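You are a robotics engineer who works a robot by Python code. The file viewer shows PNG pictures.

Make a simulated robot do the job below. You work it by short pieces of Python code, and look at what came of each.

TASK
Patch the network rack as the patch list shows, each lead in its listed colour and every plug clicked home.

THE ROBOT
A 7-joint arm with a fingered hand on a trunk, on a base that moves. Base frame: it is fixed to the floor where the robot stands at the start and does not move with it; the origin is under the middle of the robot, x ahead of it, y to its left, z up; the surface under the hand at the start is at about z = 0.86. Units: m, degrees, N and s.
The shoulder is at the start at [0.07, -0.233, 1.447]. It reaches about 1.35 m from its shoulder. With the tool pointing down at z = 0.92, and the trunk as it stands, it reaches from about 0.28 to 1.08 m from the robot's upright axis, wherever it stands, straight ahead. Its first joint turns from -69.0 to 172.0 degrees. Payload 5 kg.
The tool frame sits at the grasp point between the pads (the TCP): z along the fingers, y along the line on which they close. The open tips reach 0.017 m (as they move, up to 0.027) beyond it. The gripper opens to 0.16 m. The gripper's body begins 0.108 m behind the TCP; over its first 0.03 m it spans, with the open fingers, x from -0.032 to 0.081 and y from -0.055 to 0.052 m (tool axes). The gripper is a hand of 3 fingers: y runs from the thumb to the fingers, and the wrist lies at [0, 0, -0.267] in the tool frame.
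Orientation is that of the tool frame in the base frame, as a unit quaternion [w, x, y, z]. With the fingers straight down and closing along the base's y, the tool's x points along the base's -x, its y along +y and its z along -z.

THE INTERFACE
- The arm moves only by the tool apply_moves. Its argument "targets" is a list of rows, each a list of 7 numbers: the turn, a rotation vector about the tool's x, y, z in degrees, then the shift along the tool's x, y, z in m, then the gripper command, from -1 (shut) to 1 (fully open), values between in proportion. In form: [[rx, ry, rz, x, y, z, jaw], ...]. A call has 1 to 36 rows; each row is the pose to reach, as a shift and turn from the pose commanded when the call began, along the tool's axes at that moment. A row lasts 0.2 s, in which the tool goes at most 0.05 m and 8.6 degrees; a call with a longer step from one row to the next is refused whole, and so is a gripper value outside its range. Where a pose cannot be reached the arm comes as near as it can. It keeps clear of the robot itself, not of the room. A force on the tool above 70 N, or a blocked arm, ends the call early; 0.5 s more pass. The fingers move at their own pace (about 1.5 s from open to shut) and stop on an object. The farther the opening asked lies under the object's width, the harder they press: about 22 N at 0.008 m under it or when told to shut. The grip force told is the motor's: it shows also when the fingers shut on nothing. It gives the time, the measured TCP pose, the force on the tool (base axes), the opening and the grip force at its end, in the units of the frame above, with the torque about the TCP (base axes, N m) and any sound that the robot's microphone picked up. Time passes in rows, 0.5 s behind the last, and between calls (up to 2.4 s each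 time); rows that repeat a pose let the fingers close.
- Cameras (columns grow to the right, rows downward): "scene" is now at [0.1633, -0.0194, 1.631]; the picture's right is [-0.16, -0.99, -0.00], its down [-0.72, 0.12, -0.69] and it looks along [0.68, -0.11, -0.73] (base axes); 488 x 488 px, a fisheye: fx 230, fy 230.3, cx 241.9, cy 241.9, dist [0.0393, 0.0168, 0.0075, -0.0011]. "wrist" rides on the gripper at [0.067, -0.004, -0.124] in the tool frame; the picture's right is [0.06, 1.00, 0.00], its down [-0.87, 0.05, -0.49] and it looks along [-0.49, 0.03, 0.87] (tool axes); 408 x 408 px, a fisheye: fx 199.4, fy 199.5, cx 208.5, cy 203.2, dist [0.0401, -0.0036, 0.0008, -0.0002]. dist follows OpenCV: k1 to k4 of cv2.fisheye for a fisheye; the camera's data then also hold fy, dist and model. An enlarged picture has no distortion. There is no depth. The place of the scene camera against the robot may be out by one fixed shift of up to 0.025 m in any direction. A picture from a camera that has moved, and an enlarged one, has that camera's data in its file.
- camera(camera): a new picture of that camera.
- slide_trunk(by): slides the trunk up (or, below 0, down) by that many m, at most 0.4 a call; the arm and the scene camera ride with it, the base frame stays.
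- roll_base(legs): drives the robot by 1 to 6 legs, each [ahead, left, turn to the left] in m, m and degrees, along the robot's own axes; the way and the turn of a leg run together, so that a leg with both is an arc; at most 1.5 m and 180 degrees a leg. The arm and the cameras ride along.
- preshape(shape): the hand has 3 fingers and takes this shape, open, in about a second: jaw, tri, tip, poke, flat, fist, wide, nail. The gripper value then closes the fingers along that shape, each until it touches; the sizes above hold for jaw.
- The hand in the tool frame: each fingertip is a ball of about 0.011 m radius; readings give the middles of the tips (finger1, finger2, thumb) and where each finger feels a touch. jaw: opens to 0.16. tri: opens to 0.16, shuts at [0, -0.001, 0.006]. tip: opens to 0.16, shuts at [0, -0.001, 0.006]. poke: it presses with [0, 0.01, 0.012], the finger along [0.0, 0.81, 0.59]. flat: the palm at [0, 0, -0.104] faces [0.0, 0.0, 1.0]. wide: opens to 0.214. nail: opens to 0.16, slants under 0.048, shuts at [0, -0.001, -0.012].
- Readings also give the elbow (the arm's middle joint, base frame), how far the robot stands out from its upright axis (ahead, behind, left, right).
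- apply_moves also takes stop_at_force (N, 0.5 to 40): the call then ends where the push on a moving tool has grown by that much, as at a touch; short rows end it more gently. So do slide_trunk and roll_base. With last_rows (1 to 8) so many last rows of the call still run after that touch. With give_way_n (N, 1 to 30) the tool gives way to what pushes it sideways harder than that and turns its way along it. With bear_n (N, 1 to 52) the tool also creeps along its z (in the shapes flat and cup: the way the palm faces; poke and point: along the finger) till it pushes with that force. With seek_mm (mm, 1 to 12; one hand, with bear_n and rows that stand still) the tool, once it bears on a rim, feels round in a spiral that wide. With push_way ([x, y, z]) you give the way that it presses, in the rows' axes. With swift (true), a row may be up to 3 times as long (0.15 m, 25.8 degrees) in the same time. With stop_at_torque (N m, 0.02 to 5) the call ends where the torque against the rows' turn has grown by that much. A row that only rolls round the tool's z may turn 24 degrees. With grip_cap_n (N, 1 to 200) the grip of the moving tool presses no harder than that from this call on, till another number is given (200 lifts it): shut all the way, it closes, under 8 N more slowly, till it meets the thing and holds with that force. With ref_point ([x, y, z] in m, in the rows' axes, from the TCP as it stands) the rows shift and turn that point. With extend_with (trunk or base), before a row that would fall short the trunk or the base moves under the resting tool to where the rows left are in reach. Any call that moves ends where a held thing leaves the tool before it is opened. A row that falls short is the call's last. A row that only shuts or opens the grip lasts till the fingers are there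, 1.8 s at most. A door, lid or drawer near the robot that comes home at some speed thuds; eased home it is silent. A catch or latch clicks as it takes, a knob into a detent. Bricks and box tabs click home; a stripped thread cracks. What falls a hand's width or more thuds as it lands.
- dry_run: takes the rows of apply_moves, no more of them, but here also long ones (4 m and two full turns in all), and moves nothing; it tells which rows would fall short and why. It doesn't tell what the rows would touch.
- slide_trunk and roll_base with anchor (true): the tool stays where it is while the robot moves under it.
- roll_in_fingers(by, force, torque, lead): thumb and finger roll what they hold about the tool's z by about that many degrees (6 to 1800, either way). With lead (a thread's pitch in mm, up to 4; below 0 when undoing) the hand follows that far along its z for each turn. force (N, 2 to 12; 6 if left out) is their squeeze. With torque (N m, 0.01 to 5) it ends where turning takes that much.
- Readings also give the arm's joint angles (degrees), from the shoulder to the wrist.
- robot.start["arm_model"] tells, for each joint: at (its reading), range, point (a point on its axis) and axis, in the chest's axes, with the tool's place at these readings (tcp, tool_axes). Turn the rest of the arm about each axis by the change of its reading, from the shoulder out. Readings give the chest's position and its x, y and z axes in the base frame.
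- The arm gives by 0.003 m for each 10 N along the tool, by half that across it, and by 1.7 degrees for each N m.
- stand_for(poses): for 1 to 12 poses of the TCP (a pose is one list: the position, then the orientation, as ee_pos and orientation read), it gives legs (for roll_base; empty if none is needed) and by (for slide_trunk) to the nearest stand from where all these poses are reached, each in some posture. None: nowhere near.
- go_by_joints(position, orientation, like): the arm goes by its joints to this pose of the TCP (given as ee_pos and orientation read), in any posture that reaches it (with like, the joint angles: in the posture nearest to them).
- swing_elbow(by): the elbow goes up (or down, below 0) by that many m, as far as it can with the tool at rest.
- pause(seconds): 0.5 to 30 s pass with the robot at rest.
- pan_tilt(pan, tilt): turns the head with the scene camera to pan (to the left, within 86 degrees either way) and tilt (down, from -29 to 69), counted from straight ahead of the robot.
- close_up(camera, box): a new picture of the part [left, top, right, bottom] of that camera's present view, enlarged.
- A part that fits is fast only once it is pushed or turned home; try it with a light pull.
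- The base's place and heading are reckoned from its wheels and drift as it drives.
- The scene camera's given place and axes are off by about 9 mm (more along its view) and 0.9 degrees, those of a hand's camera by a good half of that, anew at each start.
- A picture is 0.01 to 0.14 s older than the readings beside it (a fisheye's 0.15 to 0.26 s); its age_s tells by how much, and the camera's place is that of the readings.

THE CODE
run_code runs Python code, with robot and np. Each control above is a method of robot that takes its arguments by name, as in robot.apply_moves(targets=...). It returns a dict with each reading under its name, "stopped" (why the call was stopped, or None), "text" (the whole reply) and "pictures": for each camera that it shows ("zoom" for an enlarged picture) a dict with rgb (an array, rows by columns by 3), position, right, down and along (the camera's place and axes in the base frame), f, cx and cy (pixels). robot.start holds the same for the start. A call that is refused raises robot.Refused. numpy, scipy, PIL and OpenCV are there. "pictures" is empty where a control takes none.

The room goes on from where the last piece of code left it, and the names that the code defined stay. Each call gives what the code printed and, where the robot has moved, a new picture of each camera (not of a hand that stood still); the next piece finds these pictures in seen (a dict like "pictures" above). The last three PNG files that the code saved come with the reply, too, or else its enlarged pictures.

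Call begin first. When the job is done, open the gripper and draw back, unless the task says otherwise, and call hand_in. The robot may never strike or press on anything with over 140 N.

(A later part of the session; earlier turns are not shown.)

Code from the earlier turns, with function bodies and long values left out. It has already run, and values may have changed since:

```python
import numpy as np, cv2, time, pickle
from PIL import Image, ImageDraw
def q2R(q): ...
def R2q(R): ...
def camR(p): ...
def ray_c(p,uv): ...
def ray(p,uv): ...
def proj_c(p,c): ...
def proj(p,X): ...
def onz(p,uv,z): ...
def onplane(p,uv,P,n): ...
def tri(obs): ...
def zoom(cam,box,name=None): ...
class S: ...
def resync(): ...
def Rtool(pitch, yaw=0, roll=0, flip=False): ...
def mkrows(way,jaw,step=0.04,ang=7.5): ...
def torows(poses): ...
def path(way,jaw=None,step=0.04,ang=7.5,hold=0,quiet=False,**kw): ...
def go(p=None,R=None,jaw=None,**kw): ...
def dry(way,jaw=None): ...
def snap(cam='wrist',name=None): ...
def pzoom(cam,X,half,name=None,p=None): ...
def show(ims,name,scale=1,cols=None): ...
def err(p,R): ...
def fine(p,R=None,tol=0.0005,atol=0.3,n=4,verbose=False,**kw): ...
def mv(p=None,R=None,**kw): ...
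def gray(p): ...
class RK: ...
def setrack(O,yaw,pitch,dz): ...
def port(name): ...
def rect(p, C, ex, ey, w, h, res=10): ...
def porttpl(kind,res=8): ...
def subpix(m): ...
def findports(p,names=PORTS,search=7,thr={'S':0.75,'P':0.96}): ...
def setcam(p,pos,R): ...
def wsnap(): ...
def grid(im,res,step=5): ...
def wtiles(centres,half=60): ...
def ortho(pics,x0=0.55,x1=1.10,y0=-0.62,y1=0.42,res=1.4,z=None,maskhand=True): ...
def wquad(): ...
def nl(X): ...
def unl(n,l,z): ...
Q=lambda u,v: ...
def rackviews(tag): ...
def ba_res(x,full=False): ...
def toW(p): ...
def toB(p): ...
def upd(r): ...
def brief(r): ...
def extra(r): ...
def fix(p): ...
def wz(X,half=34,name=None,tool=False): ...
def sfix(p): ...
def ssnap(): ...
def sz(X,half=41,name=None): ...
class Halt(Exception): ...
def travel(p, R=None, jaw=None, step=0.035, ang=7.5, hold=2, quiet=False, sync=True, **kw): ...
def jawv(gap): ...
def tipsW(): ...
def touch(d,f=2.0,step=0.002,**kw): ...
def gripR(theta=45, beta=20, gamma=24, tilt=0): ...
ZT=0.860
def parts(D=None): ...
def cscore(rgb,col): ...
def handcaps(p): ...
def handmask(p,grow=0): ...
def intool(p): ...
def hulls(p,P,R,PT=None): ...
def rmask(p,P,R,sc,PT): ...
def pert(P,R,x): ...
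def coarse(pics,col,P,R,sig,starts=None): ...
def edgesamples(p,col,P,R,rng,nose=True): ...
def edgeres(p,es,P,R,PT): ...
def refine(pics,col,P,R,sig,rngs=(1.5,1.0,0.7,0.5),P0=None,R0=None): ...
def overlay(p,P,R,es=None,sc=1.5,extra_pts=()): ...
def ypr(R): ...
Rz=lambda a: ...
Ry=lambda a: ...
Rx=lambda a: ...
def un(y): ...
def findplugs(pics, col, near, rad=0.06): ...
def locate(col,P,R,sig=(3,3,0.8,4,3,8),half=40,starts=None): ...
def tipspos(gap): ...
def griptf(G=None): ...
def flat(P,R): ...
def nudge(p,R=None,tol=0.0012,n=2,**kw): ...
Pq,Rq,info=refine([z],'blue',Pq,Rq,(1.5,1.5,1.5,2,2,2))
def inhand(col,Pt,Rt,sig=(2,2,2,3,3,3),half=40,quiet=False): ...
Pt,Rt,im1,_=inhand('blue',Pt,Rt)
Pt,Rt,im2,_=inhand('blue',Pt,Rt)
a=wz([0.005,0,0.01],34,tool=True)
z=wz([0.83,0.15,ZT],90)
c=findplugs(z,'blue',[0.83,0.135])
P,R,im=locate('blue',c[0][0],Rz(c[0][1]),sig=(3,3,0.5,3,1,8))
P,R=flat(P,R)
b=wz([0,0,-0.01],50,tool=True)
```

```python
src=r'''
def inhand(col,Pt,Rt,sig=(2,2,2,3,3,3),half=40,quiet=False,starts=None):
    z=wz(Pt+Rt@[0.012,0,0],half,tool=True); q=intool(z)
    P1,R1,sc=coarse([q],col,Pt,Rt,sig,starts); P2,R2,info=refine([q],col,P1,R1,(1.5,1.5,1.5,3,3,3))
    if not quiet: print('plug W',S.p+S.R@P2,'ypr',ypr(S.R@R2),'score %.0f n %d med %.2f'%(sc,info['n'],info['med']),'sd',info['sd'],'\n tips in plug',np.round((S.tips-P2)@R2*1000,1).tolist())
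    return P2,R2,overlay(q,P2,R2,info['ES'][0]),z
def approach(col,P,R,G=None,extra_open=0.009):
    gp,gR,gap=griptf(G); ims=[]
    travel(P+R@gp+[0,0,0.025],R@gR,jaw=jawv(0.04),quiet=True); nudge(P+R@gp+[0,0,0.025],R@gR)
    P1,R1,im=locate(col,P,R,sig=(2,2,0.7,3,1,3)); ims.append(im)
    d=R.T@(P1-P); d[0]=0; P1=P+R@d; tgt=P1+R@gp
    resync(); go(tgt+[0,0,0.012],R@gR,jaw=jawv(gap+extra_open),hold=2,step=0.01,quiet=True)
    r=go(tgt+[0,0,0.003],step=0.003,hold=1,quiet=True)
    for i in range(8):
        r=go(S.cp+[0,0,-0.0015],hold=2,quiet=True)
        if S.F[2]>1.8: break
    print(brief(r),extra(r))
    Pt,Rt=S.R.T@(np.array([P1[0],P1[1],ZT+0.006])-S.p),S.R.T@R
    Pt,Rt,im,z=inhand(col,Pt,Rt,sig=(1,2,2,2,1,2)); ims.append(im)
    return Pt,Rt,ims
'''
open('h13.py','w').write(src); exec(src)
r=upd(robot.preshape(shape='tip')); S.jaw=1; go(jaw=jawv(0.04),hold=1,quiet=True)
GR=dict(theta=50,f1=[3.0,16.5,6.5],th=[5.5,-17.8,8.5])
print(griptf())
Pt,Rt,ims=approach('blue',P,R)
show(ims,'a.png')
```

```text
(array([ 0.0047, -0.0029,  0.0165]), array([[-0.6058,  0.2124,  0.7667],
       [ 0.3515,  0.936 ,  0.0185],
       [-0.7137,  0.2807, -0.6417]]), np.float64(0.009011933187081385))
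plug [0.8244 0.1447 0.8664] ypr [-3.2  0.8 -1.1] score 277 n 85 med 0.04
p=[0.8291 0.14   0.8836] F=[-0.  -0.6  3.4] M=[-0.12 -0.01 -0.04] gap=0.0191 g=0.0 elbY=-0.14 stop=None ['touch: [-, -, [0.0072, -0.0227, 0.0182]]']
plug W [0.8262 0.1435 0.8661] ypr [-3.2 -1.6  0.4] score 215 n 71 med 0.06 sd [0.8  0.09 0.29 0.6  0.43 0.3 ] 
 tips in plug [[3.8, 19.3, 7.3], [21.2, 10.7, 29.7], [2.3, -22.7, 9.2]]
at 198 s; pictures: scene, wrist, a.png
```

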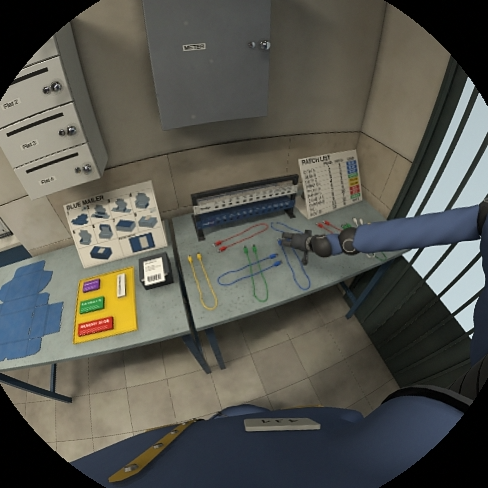

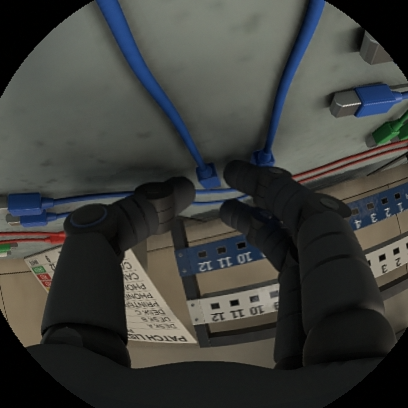

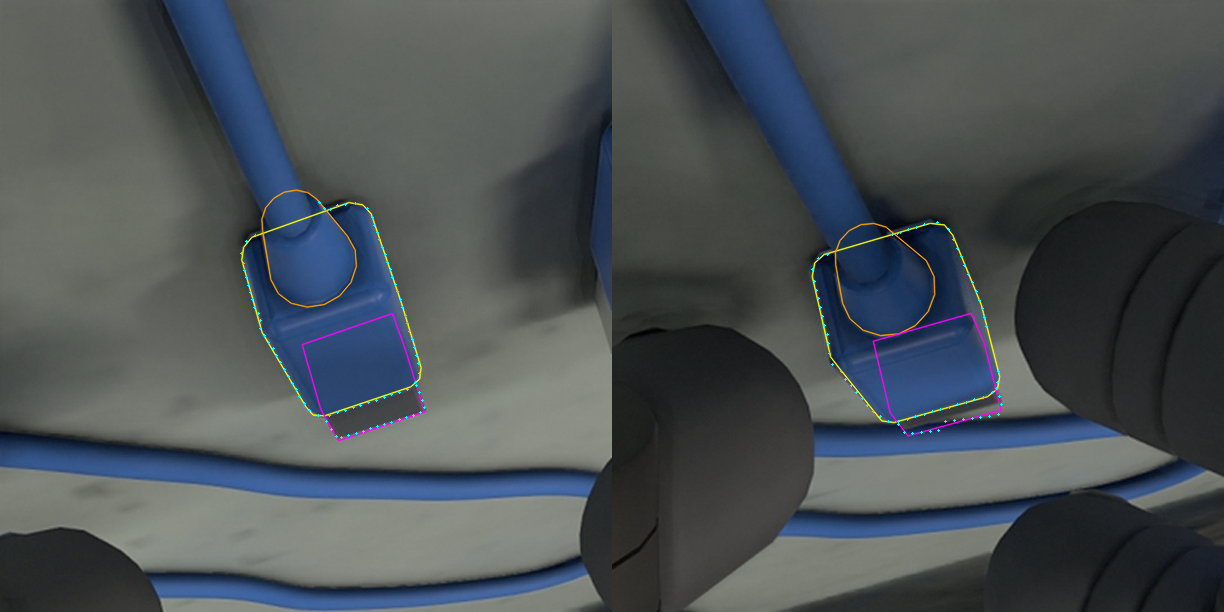

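```python
r=go(S.cp+[0.0015,0,-0.0015],jaw=jawv(0.013),hold=1,grip_cap_n=8)
r=go(S.cp+[0,0,-0.001],jaw=jawv(0.002),hold=2,grip_cap_n=8); print(S.tips)
Pt,Rt,im1,z1=inhand('blue',Pt,Rt)
r=go(S.cp+[0,0,0.03],step=0.004,hold=2); print(S.tips)
Pt,Rt,im2,z2=inhand('blue',Pt,Rt)
show([im1,im2],'a.png')
```

```text
p=[0.8302 0.1419 0.8825] F=[0.3 0.8 6.7] M=[ 0.16 -0.06  0.  ] gap=0.0136 g=6.1 elbY=-0.14 stop=None ['touch: [[0.0197, 0.0118, 0.0155], -, [0.0063, -0.0057, 0.0053]]']
p=[0.83   0.1418 0.8827] F=[-0.7  1.1  9.3] M=[ 0.2  -0.01  0.02] gap=0.0116 g=8.1 elbY=-0.14 stop=None ['touch: [[0.0197, 0.0116, 0.0153], -, [0.0061, -0.0051, 0.0052]]']
[[ 0.0152  0.0161  0.0059]
 [-0.0146  0.0107  0.0046]
 [-0.0003 -0.013   0.0029]]
plug W [0.8263 0.1461 0.8662] ypr [-3.9 -1.6 -4.5] score 229 n 47 med 0.06 sd [0.99 0.11 0.42 0.72 0.47 0.44] 
 tips in plug [[2.6, 15.9, 7.7], [19.2, -1.0, 26.6], [4.0, -17.1, 9.8]]
p=[0.8304 0.1414 0.9081] F=[-0.3 -0.2  0.4] M=[-0.02  0.02  0.03] gap=0.0082 g=4.1 elbY=-0.14 stop=None ['touch: [[0.0116, 0.0065, 0.0069], -, [0.0073, -0.0062, 0.0071]]']
[[ 0.0152  0.0142  0.0057]
 [-0.0149  0.0127  0.006 ]
 [ 0.0007 -0.0154  0.0043]]
plug W [0.8289 0.144  0.8891] ypr [ 0.7 -2.6 -0.6] score 198 n 38 med 0.03 sd [0.98 0.12 0.4  1.24 0.72 0.53] 
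 tips in plug [[1.3, 16.1, 8.5], [19.6, 2.8, 28.5], [0.7, -16.7, 11.3]]
at 202 s; pictures: scene, wrist, a.png
```

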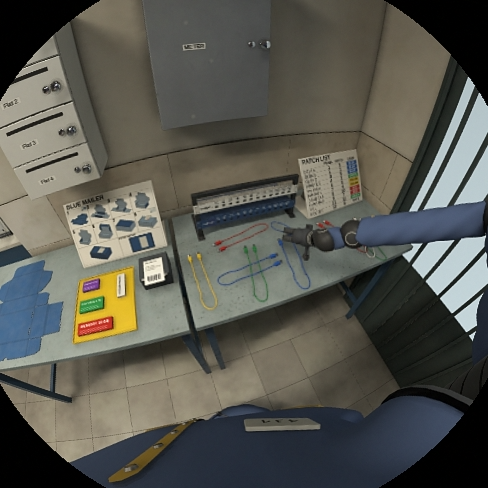

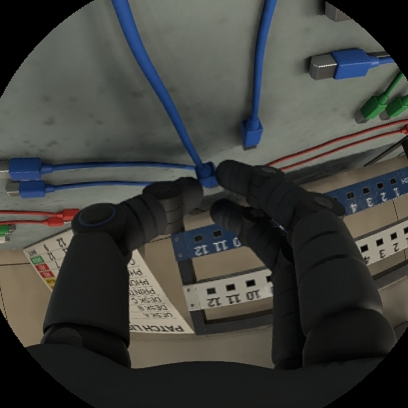

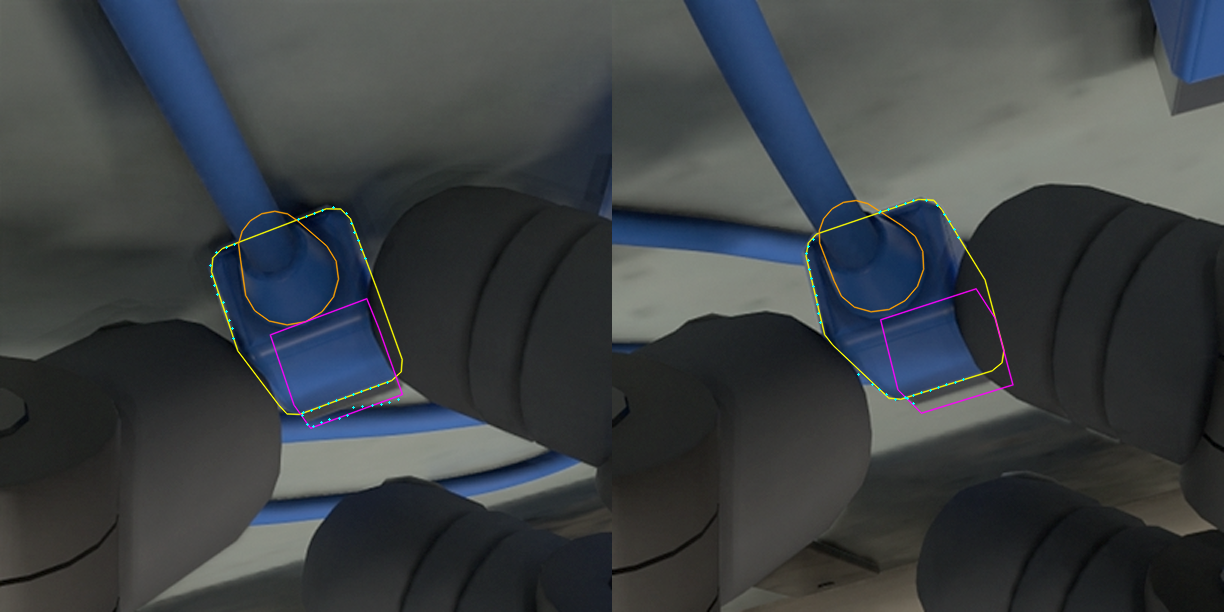

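```python
r=upd(robot.pause(seconds=4)); print(brief(r))
Pt,Rt,im1,z1=inhand('blue',Pt,Rt,half=34)
r=go(S.cp+[0.03,0.03,0.04],step=0.008,hold=2); print(S.tips)
Pt,Rt,im2,z2=inhand('blue',Pt,Rt,half=34)
show([im1,im2,sz(S.p,60)],'a.png')
```

```text
p=[0.8304 0.1414 0.9081] F=[-0.1  0.2 -0.1] M=[0.02 0.01 0.01] gap=0.0070 g=3.8 elbY=-0.14 stop=None
plug W [0.8301 0.1439 0.8885] ypr [-1.9 -3.9 -3.9] score 226 n 36 med 0.03 sd [1.1  0.18 0.49 0.79 0.69 0.82] 
 tips in plug [[0.6, 16.7, 9.2], [18.8, 2.0, 29.0], [1.8, -16.0, 11.7]]
p=[0.8597 0.172  0.9481] F=[-0.   0.2 -0.6] M=[ 0.02 -0.03 -0.02] gap=0.0070 g=3.5 elbY=-0.13 stop=None ['touch: [[0.013, 0.0056, 0.007], -, [0.0063, -0.0054, 0.0069]]']
[[ 0.0156  0.0152  0.0072]
 [-0.0149  0.0127  0.006 ]
 [-0.0001 -0.0136  0.0048]]
plug W [0.8564 0.1754 0.9302] ypr [-3.5 -1.3 -4.6] score 221 n 44 med 0.08 sd [1.82 0.29 0.8  0.87 0.66 0.48] 
 tips in plug [[2.8, 16.1, 7.6], [20.4, 1.5, 28.0], [4.7, -16.7, 9.7]]
at 208 s; pictures: scene, wrist, a.png
```

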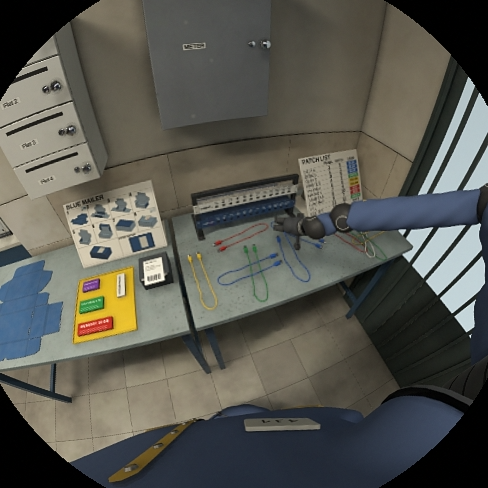

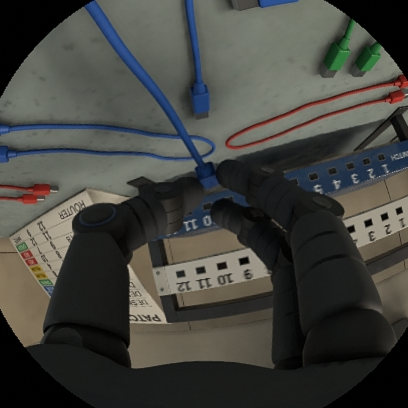

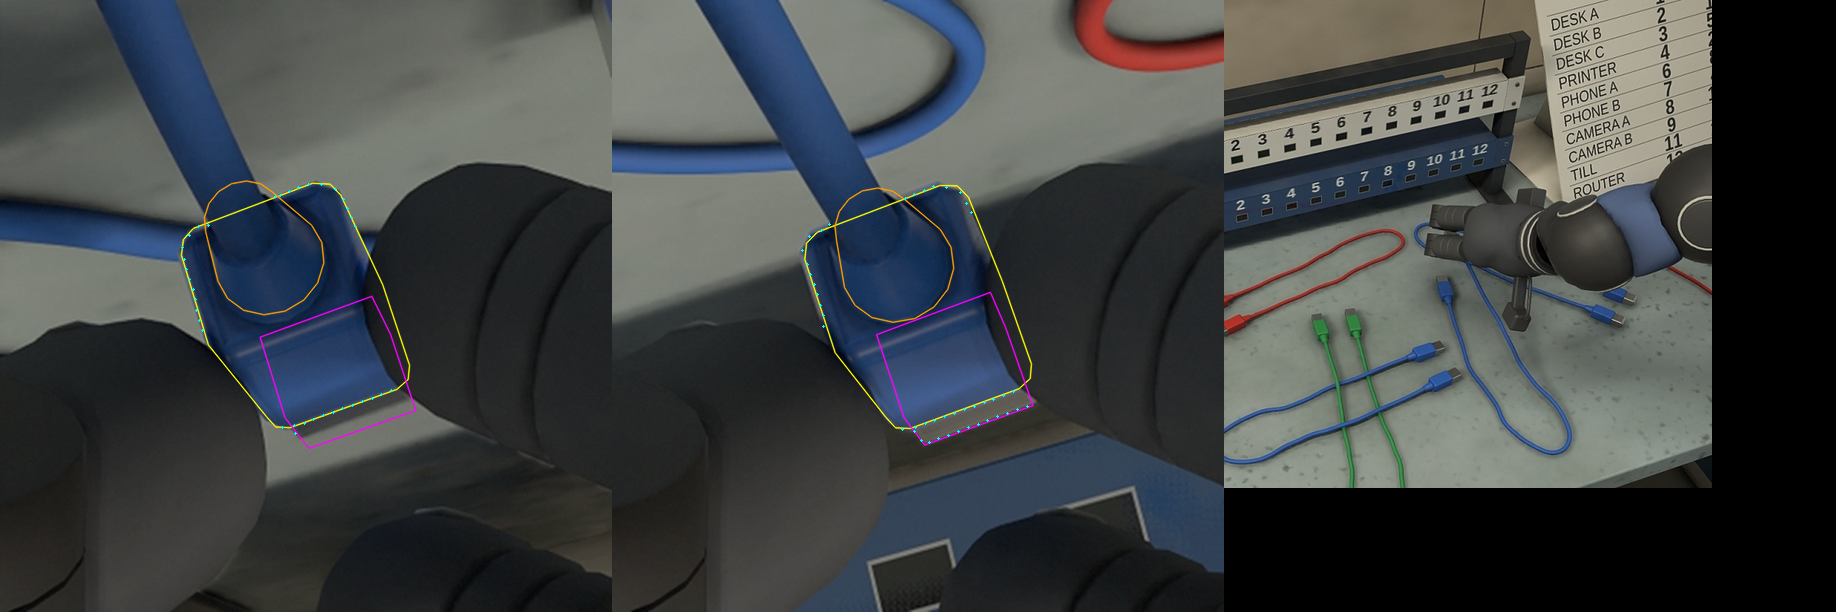

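```python
src=r'''
LP=0.0369
def toolfor(Pw,Rw,Pt,Rt):
    R=Rw@Rt.T; return np.array(Pw)-R@Pt,R
def tablepic(X=(0.8,0.3,0.86),half=75): return sz(np.array(X),half)
'''
open('h14.py','w').write(src); exec(src)
p,R=toolfor(port('S1')+[-LP-0.06,-0.12,0.02],np.eye(3),Pt,Rt)
travel(p,R,step=0.012,ang=3)
Pt,Rt,im1,z1=inhand('blue',Pt,Rt,half=34)
p,R=toolfor(port('S1')+[-LP-0.04,0,0.0],np.eye(3),Pt,Rt)
travel(p,R,step=0.012,ang=3)
Pt,Rt,im2,z2=inhand('blue',Pt,Rt,half=34)
show([im1,im2,tablepic()],'a.png')
```

```text
p=[0.9074 0.294  0.9669] F=[-0.4  0.2 -0.1] M=[-0.03  0.03 -0.01] gap=0.0058 g=3.8 elbY=-0.08 stop=None ['touch: [[0.0127, 0.0058, 0.0074], -, [0.0058, -0.0071, 0.0068]]']
plug W [0.9041 0.2978 0.9489] ypr [-0.1 -0.5 -3.4] score 207 n 42 med 0.07 sd [0.99 0.11 0.41 0.85 0.43 0.52] 
 tips in plug [[2.2, 15.1, 9.8], [19.9, -0.1, 28.5], [4.1, -16.5, 9.3]]
p=[0.9255 0.4161 0.9475] F=[-0.8 -0.2 -0.3] M=[-0.01 -0.01  0.01] gap=0.0059 g=3.7 elbY=-0.02 stop=None ['touch: [[0.013, 0.005, 0.0092], -, [0.0058, -0.0068, 0.0067]]']
plug W [0.9304 0.4198 0.925 ] ypr [ 2.3 -7.3 -2.2] score 215 n 39 med 0.03 sd [1.17 0.11 0.53 0.81 0.78 0.37] 
 tips in plug [[-3.5, 15.9, 15.9], [15.8, -0.7, 31.4], [-3.0, -15.7, 13.9]]
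at 216 s; pictures: scene, wrist, a.png
```

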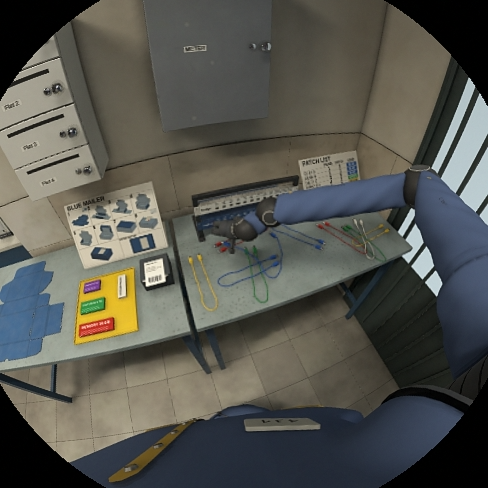

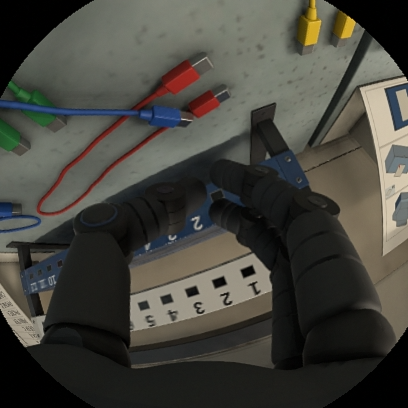

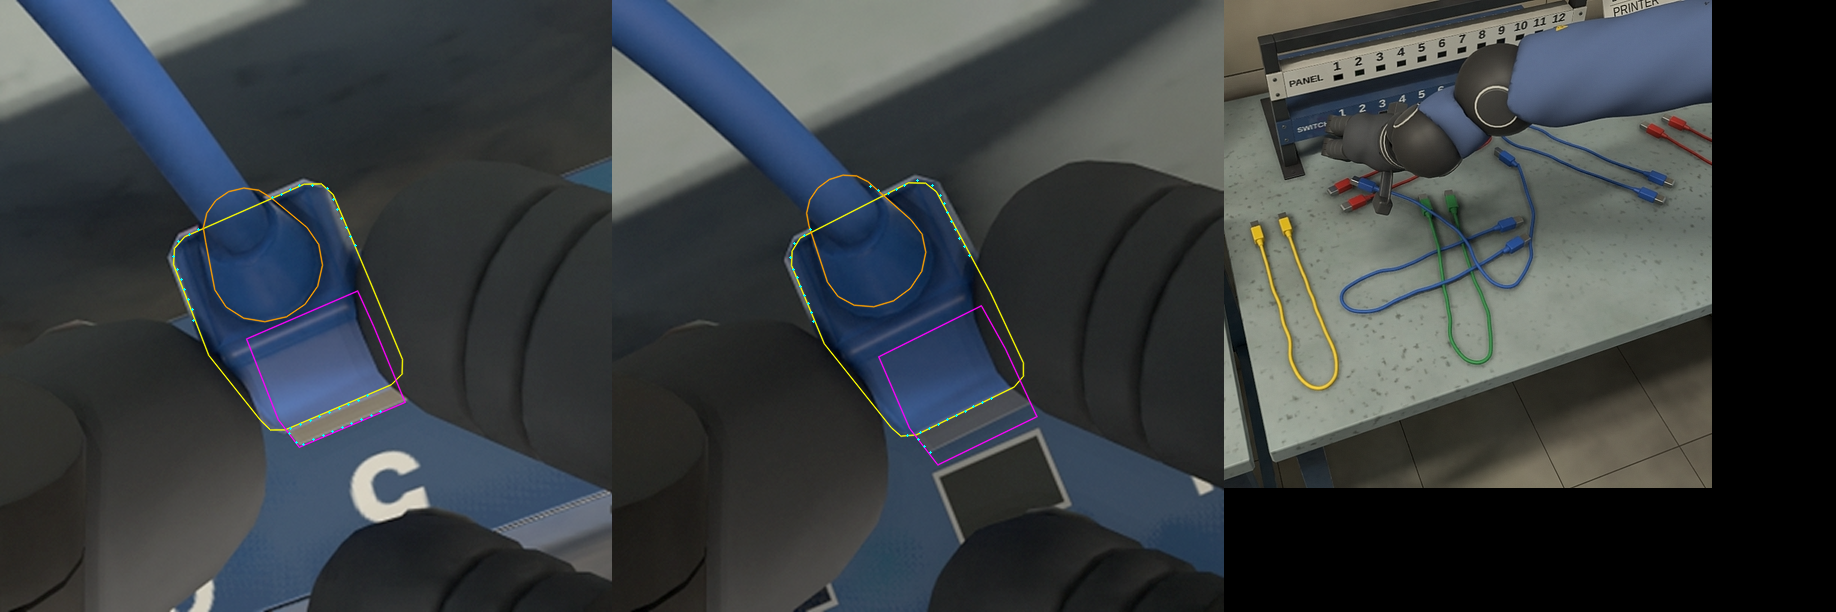

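```python
src=r'''
def survey(ys=(0.45,0.27,0.09),X=0.80,z=1.04,name='a.png',box=(0.56,1.04,-0.15,0.66),res=1.7,show_=True):
    pics=[]
    for y in ys:
        travel([X,y,z],Rtool(0),jaw=1,quiet=True); pics+=wquad()+[fix(zoom('wrist',[120,80,290,250]))]
    S.pics=pics; im=ortho(pics,*box,res)
    if show_: Image.fromarray(im).save(name)
    return im
'''
open('h15.py','w').write(src); exec(src)
travel(S.p+[-0.08,0,0.06],jaw=0)
_=survey(X=0.84)
```

```text
p=[0.8487 0.4147 1.0054] F=[-0.8  0.4  0.4] M=[ 0.02 -0.03  0.01] gap=0.0796 g=0.2 elbY=-0.05 stop=None []
at 224 s; pictures: scene, wrist, a.png
```

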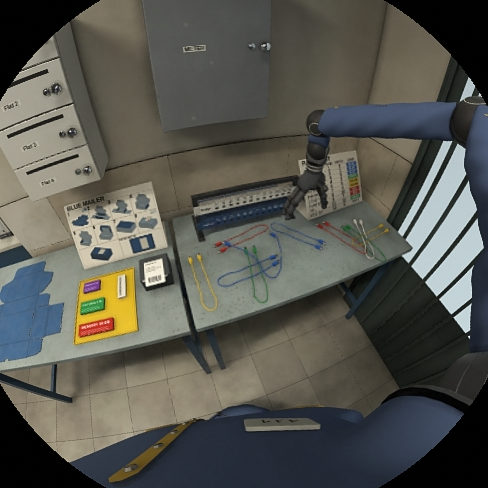

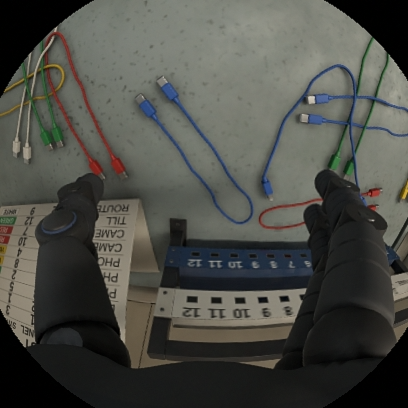

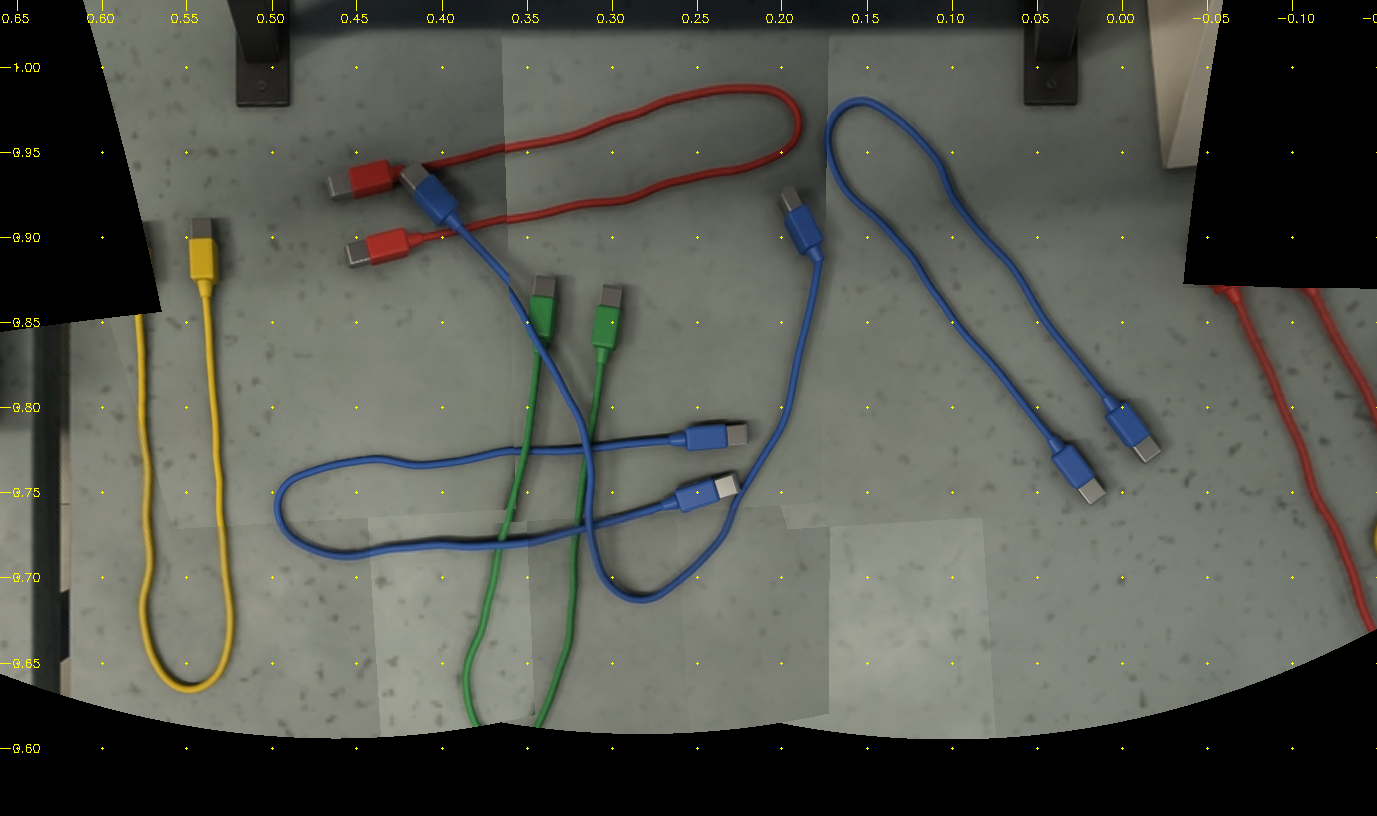

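```python
travel([0.88,0.40,0.98],Rtool(20,yaw=10),jaw=0.3)
z1=wz([0.92,0.405,0.87],45)
travel([0.87,0.36,0.94],Rtool(45,yaw=40),jaw=0.3)
z2=wz([0.92,0.405,0.87],45)
P0=np.array([0.914,0.397,0.870]); R0=Rz(42)
P1,R1,sc=coarse([z1,z2],'blue',P0,R0,(3,3,3,10,8,8)); P2,R2,info=refine([z1,z2],'blue',P1,R1,(1.5,1.5,1.5,3,3,3)); print(P2,ypr(R2),info['n'],info['med'])
show([overlay(z1,P2,R2),overlay(z2,P2,R2)],'a.png')
```

```text
p=[0.8776 0.4005 0.983 ] F=[-0.   0.2  0. ] M=[ 0.04 -0.01 -0.01] gap=0.1035 g=0.1 elbY=0.05 stop=None []
p=[0.8721 0.3592 0.9402] F=[ 0.2  0.1 -0.2] M=[-0.    0.01  0.01] gap=0.1035 g=0.1 elbY=-0.08 stop=None []
[0.9083 0.395  0.8736] [41.6  2.2 -1.2] 216 0.09598922198772374
at 230 s; pictures: scene, wrist, a.png
```

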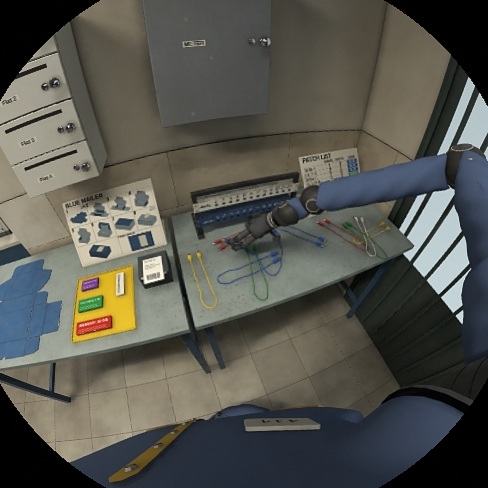

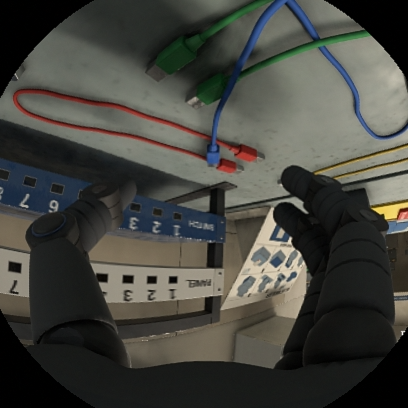

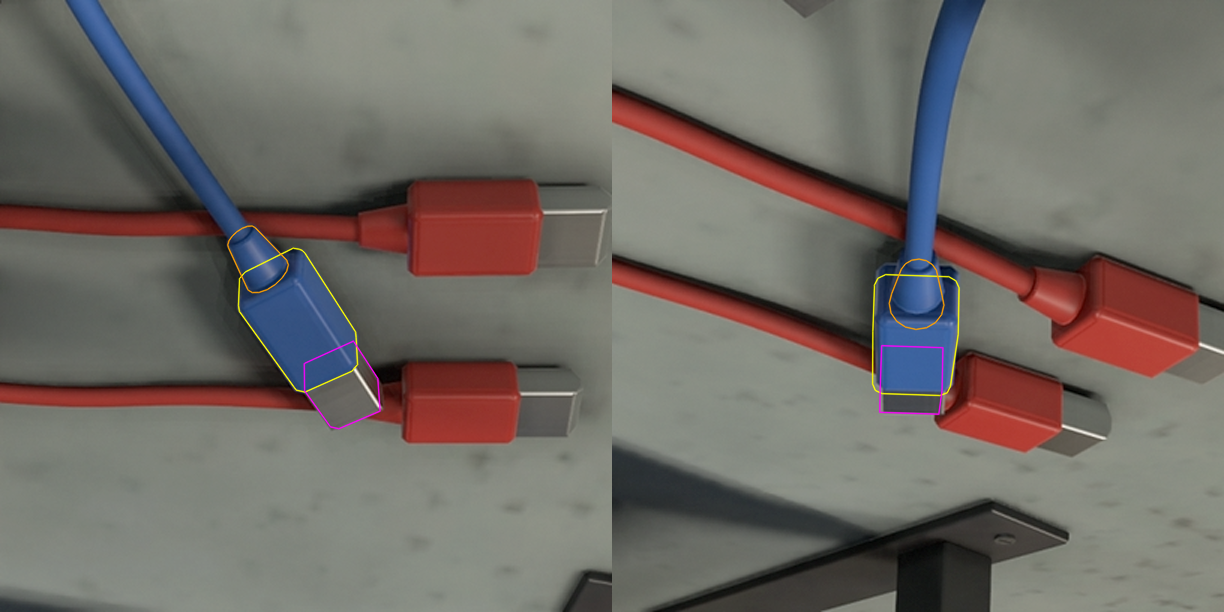

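```python
GC=dict(theta=45,f1=[-8.0,13.5,1.0],th=[5.0,-18.0,2.5])
gp,gR,gap=griptf(GC); P,R=P2,Rz(41.6); print(gap)
travel(P+R@gp+[0,0,0.028],R@gR,jaw=jawv(0.04)); print(nudge(P+R@gp+[0,0,0.028],R@gR))
P1,R1,im=locate('blue',P2,R2,sig=(1.5,2,2,3,2,3))
d=R.T@(P1-P); print(d)
tgt=P1+R@gp
resync(); go(tgt+[0,0,0.012],R@gR,jaw=jawv(gap+0.009),hold=2,step=0.01)
r=go(tgt+[0,0,0.001],step=0.002,hold=2)
Pt,Rt=S.R.T@(P1-S.p),S.R.T@R1
Pt,Rt,im2,z=inhand('blue',Pt,Rt,sig=(1,2,2,3,3,3))
show([im,im2],'a.png')
```

```text
0.008634947364080783
p=[0.9133 0.3914 0.9102] F=[-0.1  0.   0.2] M=[-0.01  0.02  0.02] gap=0.0425 g=5.3 elbY=-0.04 stop=None []
(array([ 0.0016,  0.001 , -0.0017]), array([ 0.0923, -0.0741,  0.0474]))
plug [0.9096 0.3939 0.8728] ypr [43.9 -1.1 -0.2] score 262 n 96 med 0.04
[ 0.0002 -0.0016 -0.0009]
p=[0.9125 0.3934 0.896 ] F=[ 0.4 -0.1  0.2] M=[-0.01 -0.01  0.  ] gap=0.0186 g=0.0 elbY=-0.04 stop=None []
p=[0.9122 0.3913 0.8849] F=[-0.   0.3  0.2] M=[ 0.01 -0.01  0.04] gap=0.0171 g=0.2 elbY=-0.03 stop=None ['touch: [-, -, [0.0062, -0.0223, 0.019]]']
plug W [0.9108 0.3977 0.869 ] ypr [43.1 -5.2 -0.7] score 190 n 82 med 0.05 sd [0.71 0.11 0.33 0.78 0.56 0.25] 
 tips in plug [[-10.7, 17.4, 7.8], [12.6, 11.5, 25.3], [1.8, -24.0, 6.8]]
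at 236 s; pictures: scene, wrist, a.png
```

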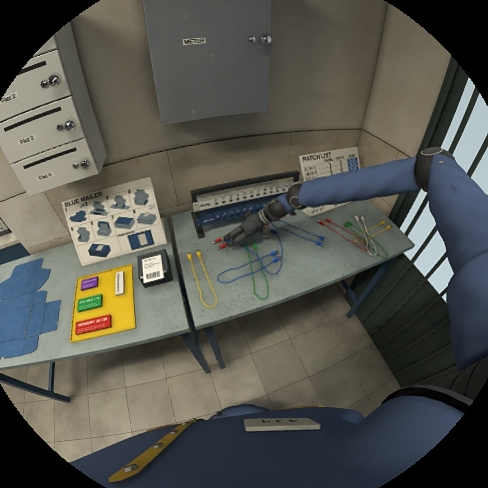

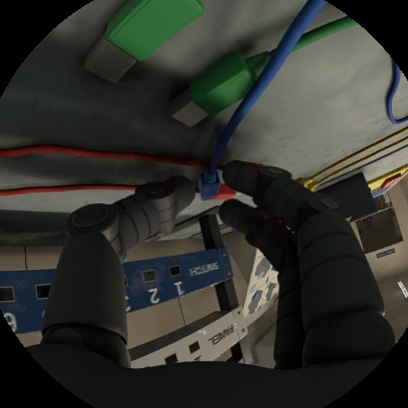

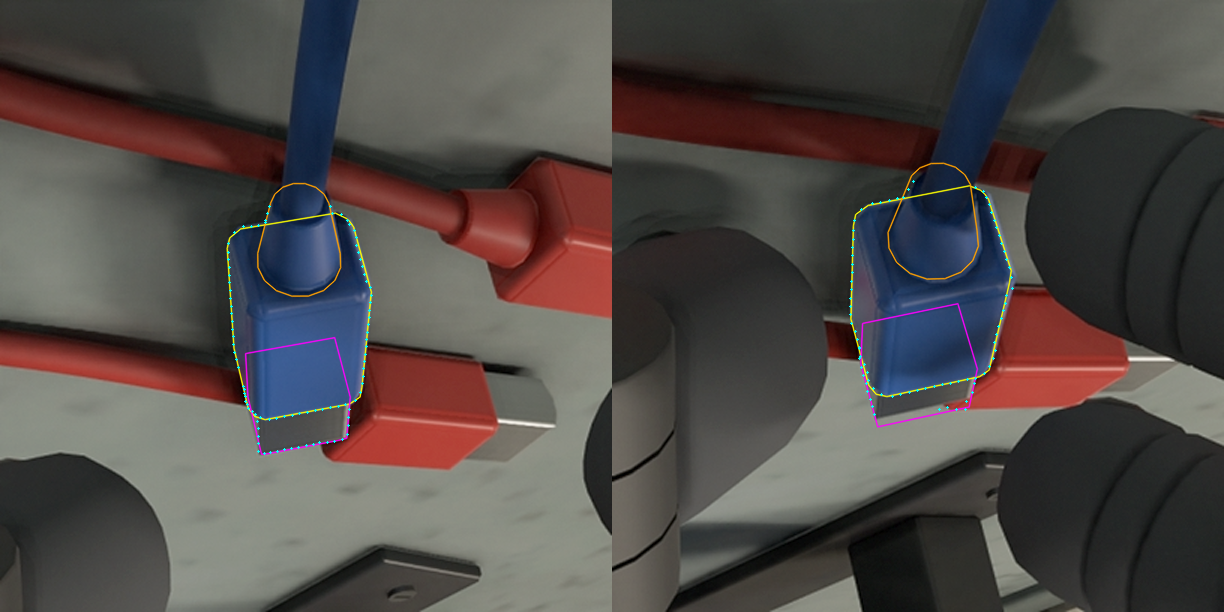

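```python
go(S.cp+[0,0,0.014],step=0.004,hold=1,quiet=True)
P1,R1,im=locate('blue',P1,R1,sig=(1.5,2,3,3,4,3))
GF=dict(theta=45,f1=[5.0,16.5,5.0],th=[7.0,-17.8,5.0]); gp,gR,gap=griptf(GF); R=Rz(ypr(R1)[0]); tgt=P1+R@gp
resync(); go(tgt+[0,0,0.010],R@gR,jaw=jawv(gap+0.009),hold=2,step=0.005,ang=4)
r=go(tgt+[0,0,0.002],step=0.002,hold=2)
for i in range(5):
    r=go(S.cp+[0,0,-0.0015],hold=2,quiet=True)
    if S.F[2]>1.2: break
print(brief(r),extra(r))
Pt,Rt=S.R.T@(P1-S.p),S.R.T@R1
Pt,Rt,im2,z=inhand('blue',Pt,Rt,sig=(1,2,3,3,3,3))
show([im,im2],'a.png')
```

```text
plug [0.909  0.3948 0.8713] ypr [44.  -1.5 -0.5] score 233 n 86 med 0.08
p=[0.9184 0.3996 0.8954] F=[-0.   0.1 -0.1] M=[-0.01  0.02 -0.02] gap=0.0171 g=0.1 elbY=-0.04 stop=None []
p=[0.9173 0.3987 0.8861] F=[ 0.7 -0.7  2.6] M=[0.06 0.06 0.  ] gap=0.0166 g=0.1 elbY=-0.04 stop=None ['touch: [[0.0228, 0.0222, 0.0134], -, -]']
p=[0.9177 0.3984 0.8857] F=[ 0.9 -1.1  4.1] M=[0.02 0.05 0.02] gap=0.0165 g=0.1 elbY=-0.04 stop=None ['touch: [[0.023, 0.0224, 0.0131], -, [0.0065, -0.0229, 0.0184]]']
plug W [0.9107 0.3978 0.8692] ypr [44.  -5.6 -0.8] score 215 n 79 med 0.06 sd [0.74 0.07 0.38 0.66 0.61 0.27] 
 tips in plug [[5.3, 20.2, 7.8], [26.2, 7.4, 24.8], [4.6, -23.7, 5.7]]
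at 242 s; pictures: scene, wrist, a.png
```

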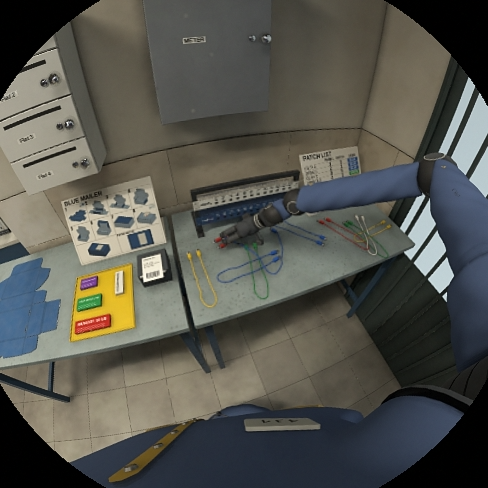

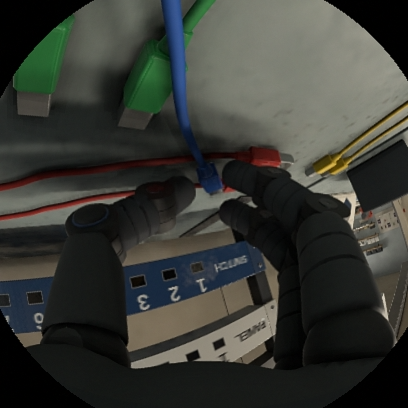

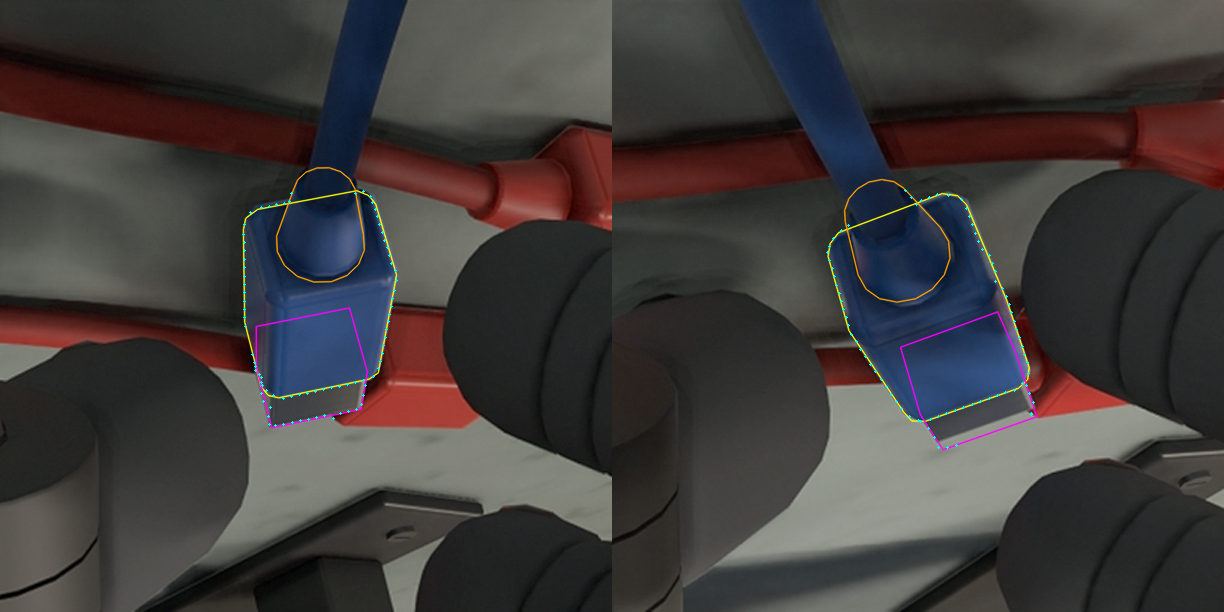

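```python
r=go(jaw=jawv(0.002),hold=3,grip_cap_n=5); print(S.tips)
Pt,Rt,im1,z1=inhand('blue',Pt,Rt,sig=(1,2,2,3,3,3))
r=go(S.cp+[0,0,0.022],step=0.006,hold=2); print(S.tips)
Pt,Rt,im2,z2=inhand('blue',Pt,Rt,sig=(1,2,2,3,3,3))
show([im1,im2],'a.png')
```

```text
p=[0.9183 0.3985 0.8843] F=[ 0.4 -0.4  1.9] M=[0.05 0.04 0.02] gap=0.0053 g=2.5 elbY=-0.04 stop=None ['touch: [[0.016, 0.0112, 0.0093], -, [0.0048, -0.0056, 0.0065]]']
[[ 0.0141  0.0157  0.0061]
 [-0.0148  0.0091  0.005 ]
 [ 0.0003 -0.0144  0.0049]]
plug W [0.9131 0.3987 0.8676] ypr [45.7 -6.5 -5.2] score 247 n 45 med 0.03 sd [0.78 0.11 0.47 0.78 0.59 0.33] 
 tips in plug [[4.0, 15.6, 9.2], [21.9, -3.7, 22.9], [3.7, -17.4, 6.8]]
p=[0.918  0.3981 0.9058] F=[ 0.  -0.2 -0.2] M=[-0.01  0.01  0.  ] gap=0.0054 g=2.7 elbY=-0.05 stop=None ['touch: [[0.0106, 0.0084, 0.0045], -, [0.005, -0.0045, 0.006]]']
[[ 0.0141  0.0157  0.0061]
 [-0.0148  0.0091  0.005 ]
 [ 0.0003 -0.0144  0.0049]]
plug W [0.914  0.3996 0.8883] ypr [45.2 -7.2 -4.1] score 253 n 53 med 0.07 sd [0.86 0.11 0.53 0.87 0.65 0.33] 
 tips in plug [[2.4, 15.8, 9.9], [20.6, -3.2, 23.7], [2.3, -17.3, 8.1]]
at 245 s; pictures: scene, wrist, a.png
```

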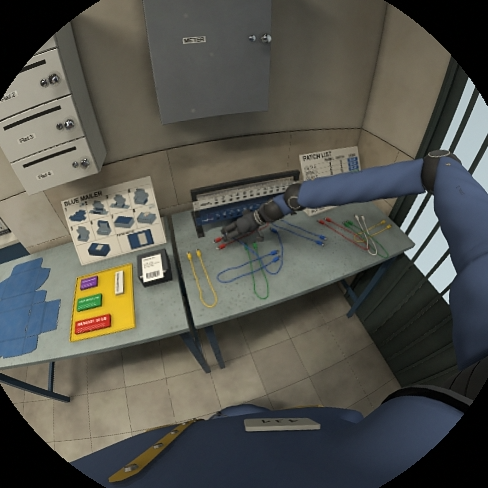

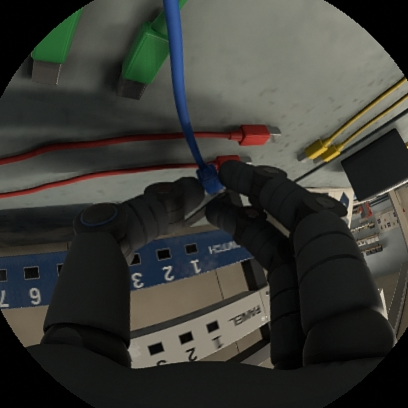

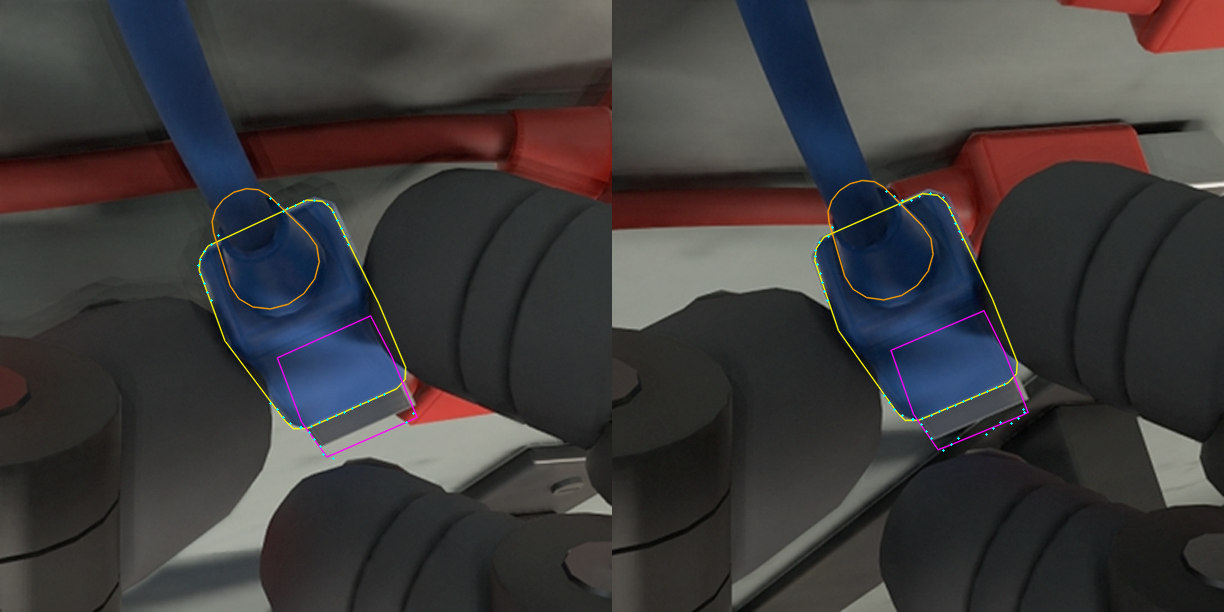

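```python
z=wz([0.848,0.304,0.866],60); c=findplugs(z,'green',[0.848,0.304]); print(c)
PG,RG,im=locate('green',np.array([0.836,0.306,0.866]),Rz(-8),sig=(3,3,0.5,3,1,6),half=60); PG,RG=flat(PG,RG)
p,R=toolfor(PG+[0,0,0.024],RG,Pt,Rt)
travel(p,R,step=0.012,ang=5)
Pt,Rt,im2,z2=inhand('blue',Pt,Rt,sig=(1,2,2,3,3,3))
PG2,RG2,im3=locate('green',PG,RG,sig=(1.5,3,1.5,3,1,4))
show([im,im2,im3],'a.png')
```

```text
[(array([0.837 , 0.3063, 0.8662]), -13.138768881753954)]
plug [0.8353 0.306  0.8671] ypr [-10.    3.4  -4.2] score 3813 n 328 med 0.06
p=[0.8371 0.3023 0.9073] F=[-0.4 -0.3  0.2] M=[-0.02 -0.02  0.  ] gap=0.0056 g=2.6 elbY=-0.06 stop=None ['touch: [[0.0109, 0.0091, 0.0067], -, [0.0048, -0.0034, 0.0048]]']
plug W [0.8343 0.3084 0.8904] ypr [-9.4 -2.  -0.9] score 273 n 48 med 0.05 sd [0.92 0.12 0.62 0.9  0.86 0.28] 
 tips in plug [[2.3, 17.0, 10.1], [21.0, -5.1, 21.9], [2.8, -16.8, 8.3]]
plug [0.836  0.3067 0.8648] ypr [-9.  -0.1  3.7] score 23 n 68 med 0.04
at 248 s; pictures: scene, wrist, a.png
```

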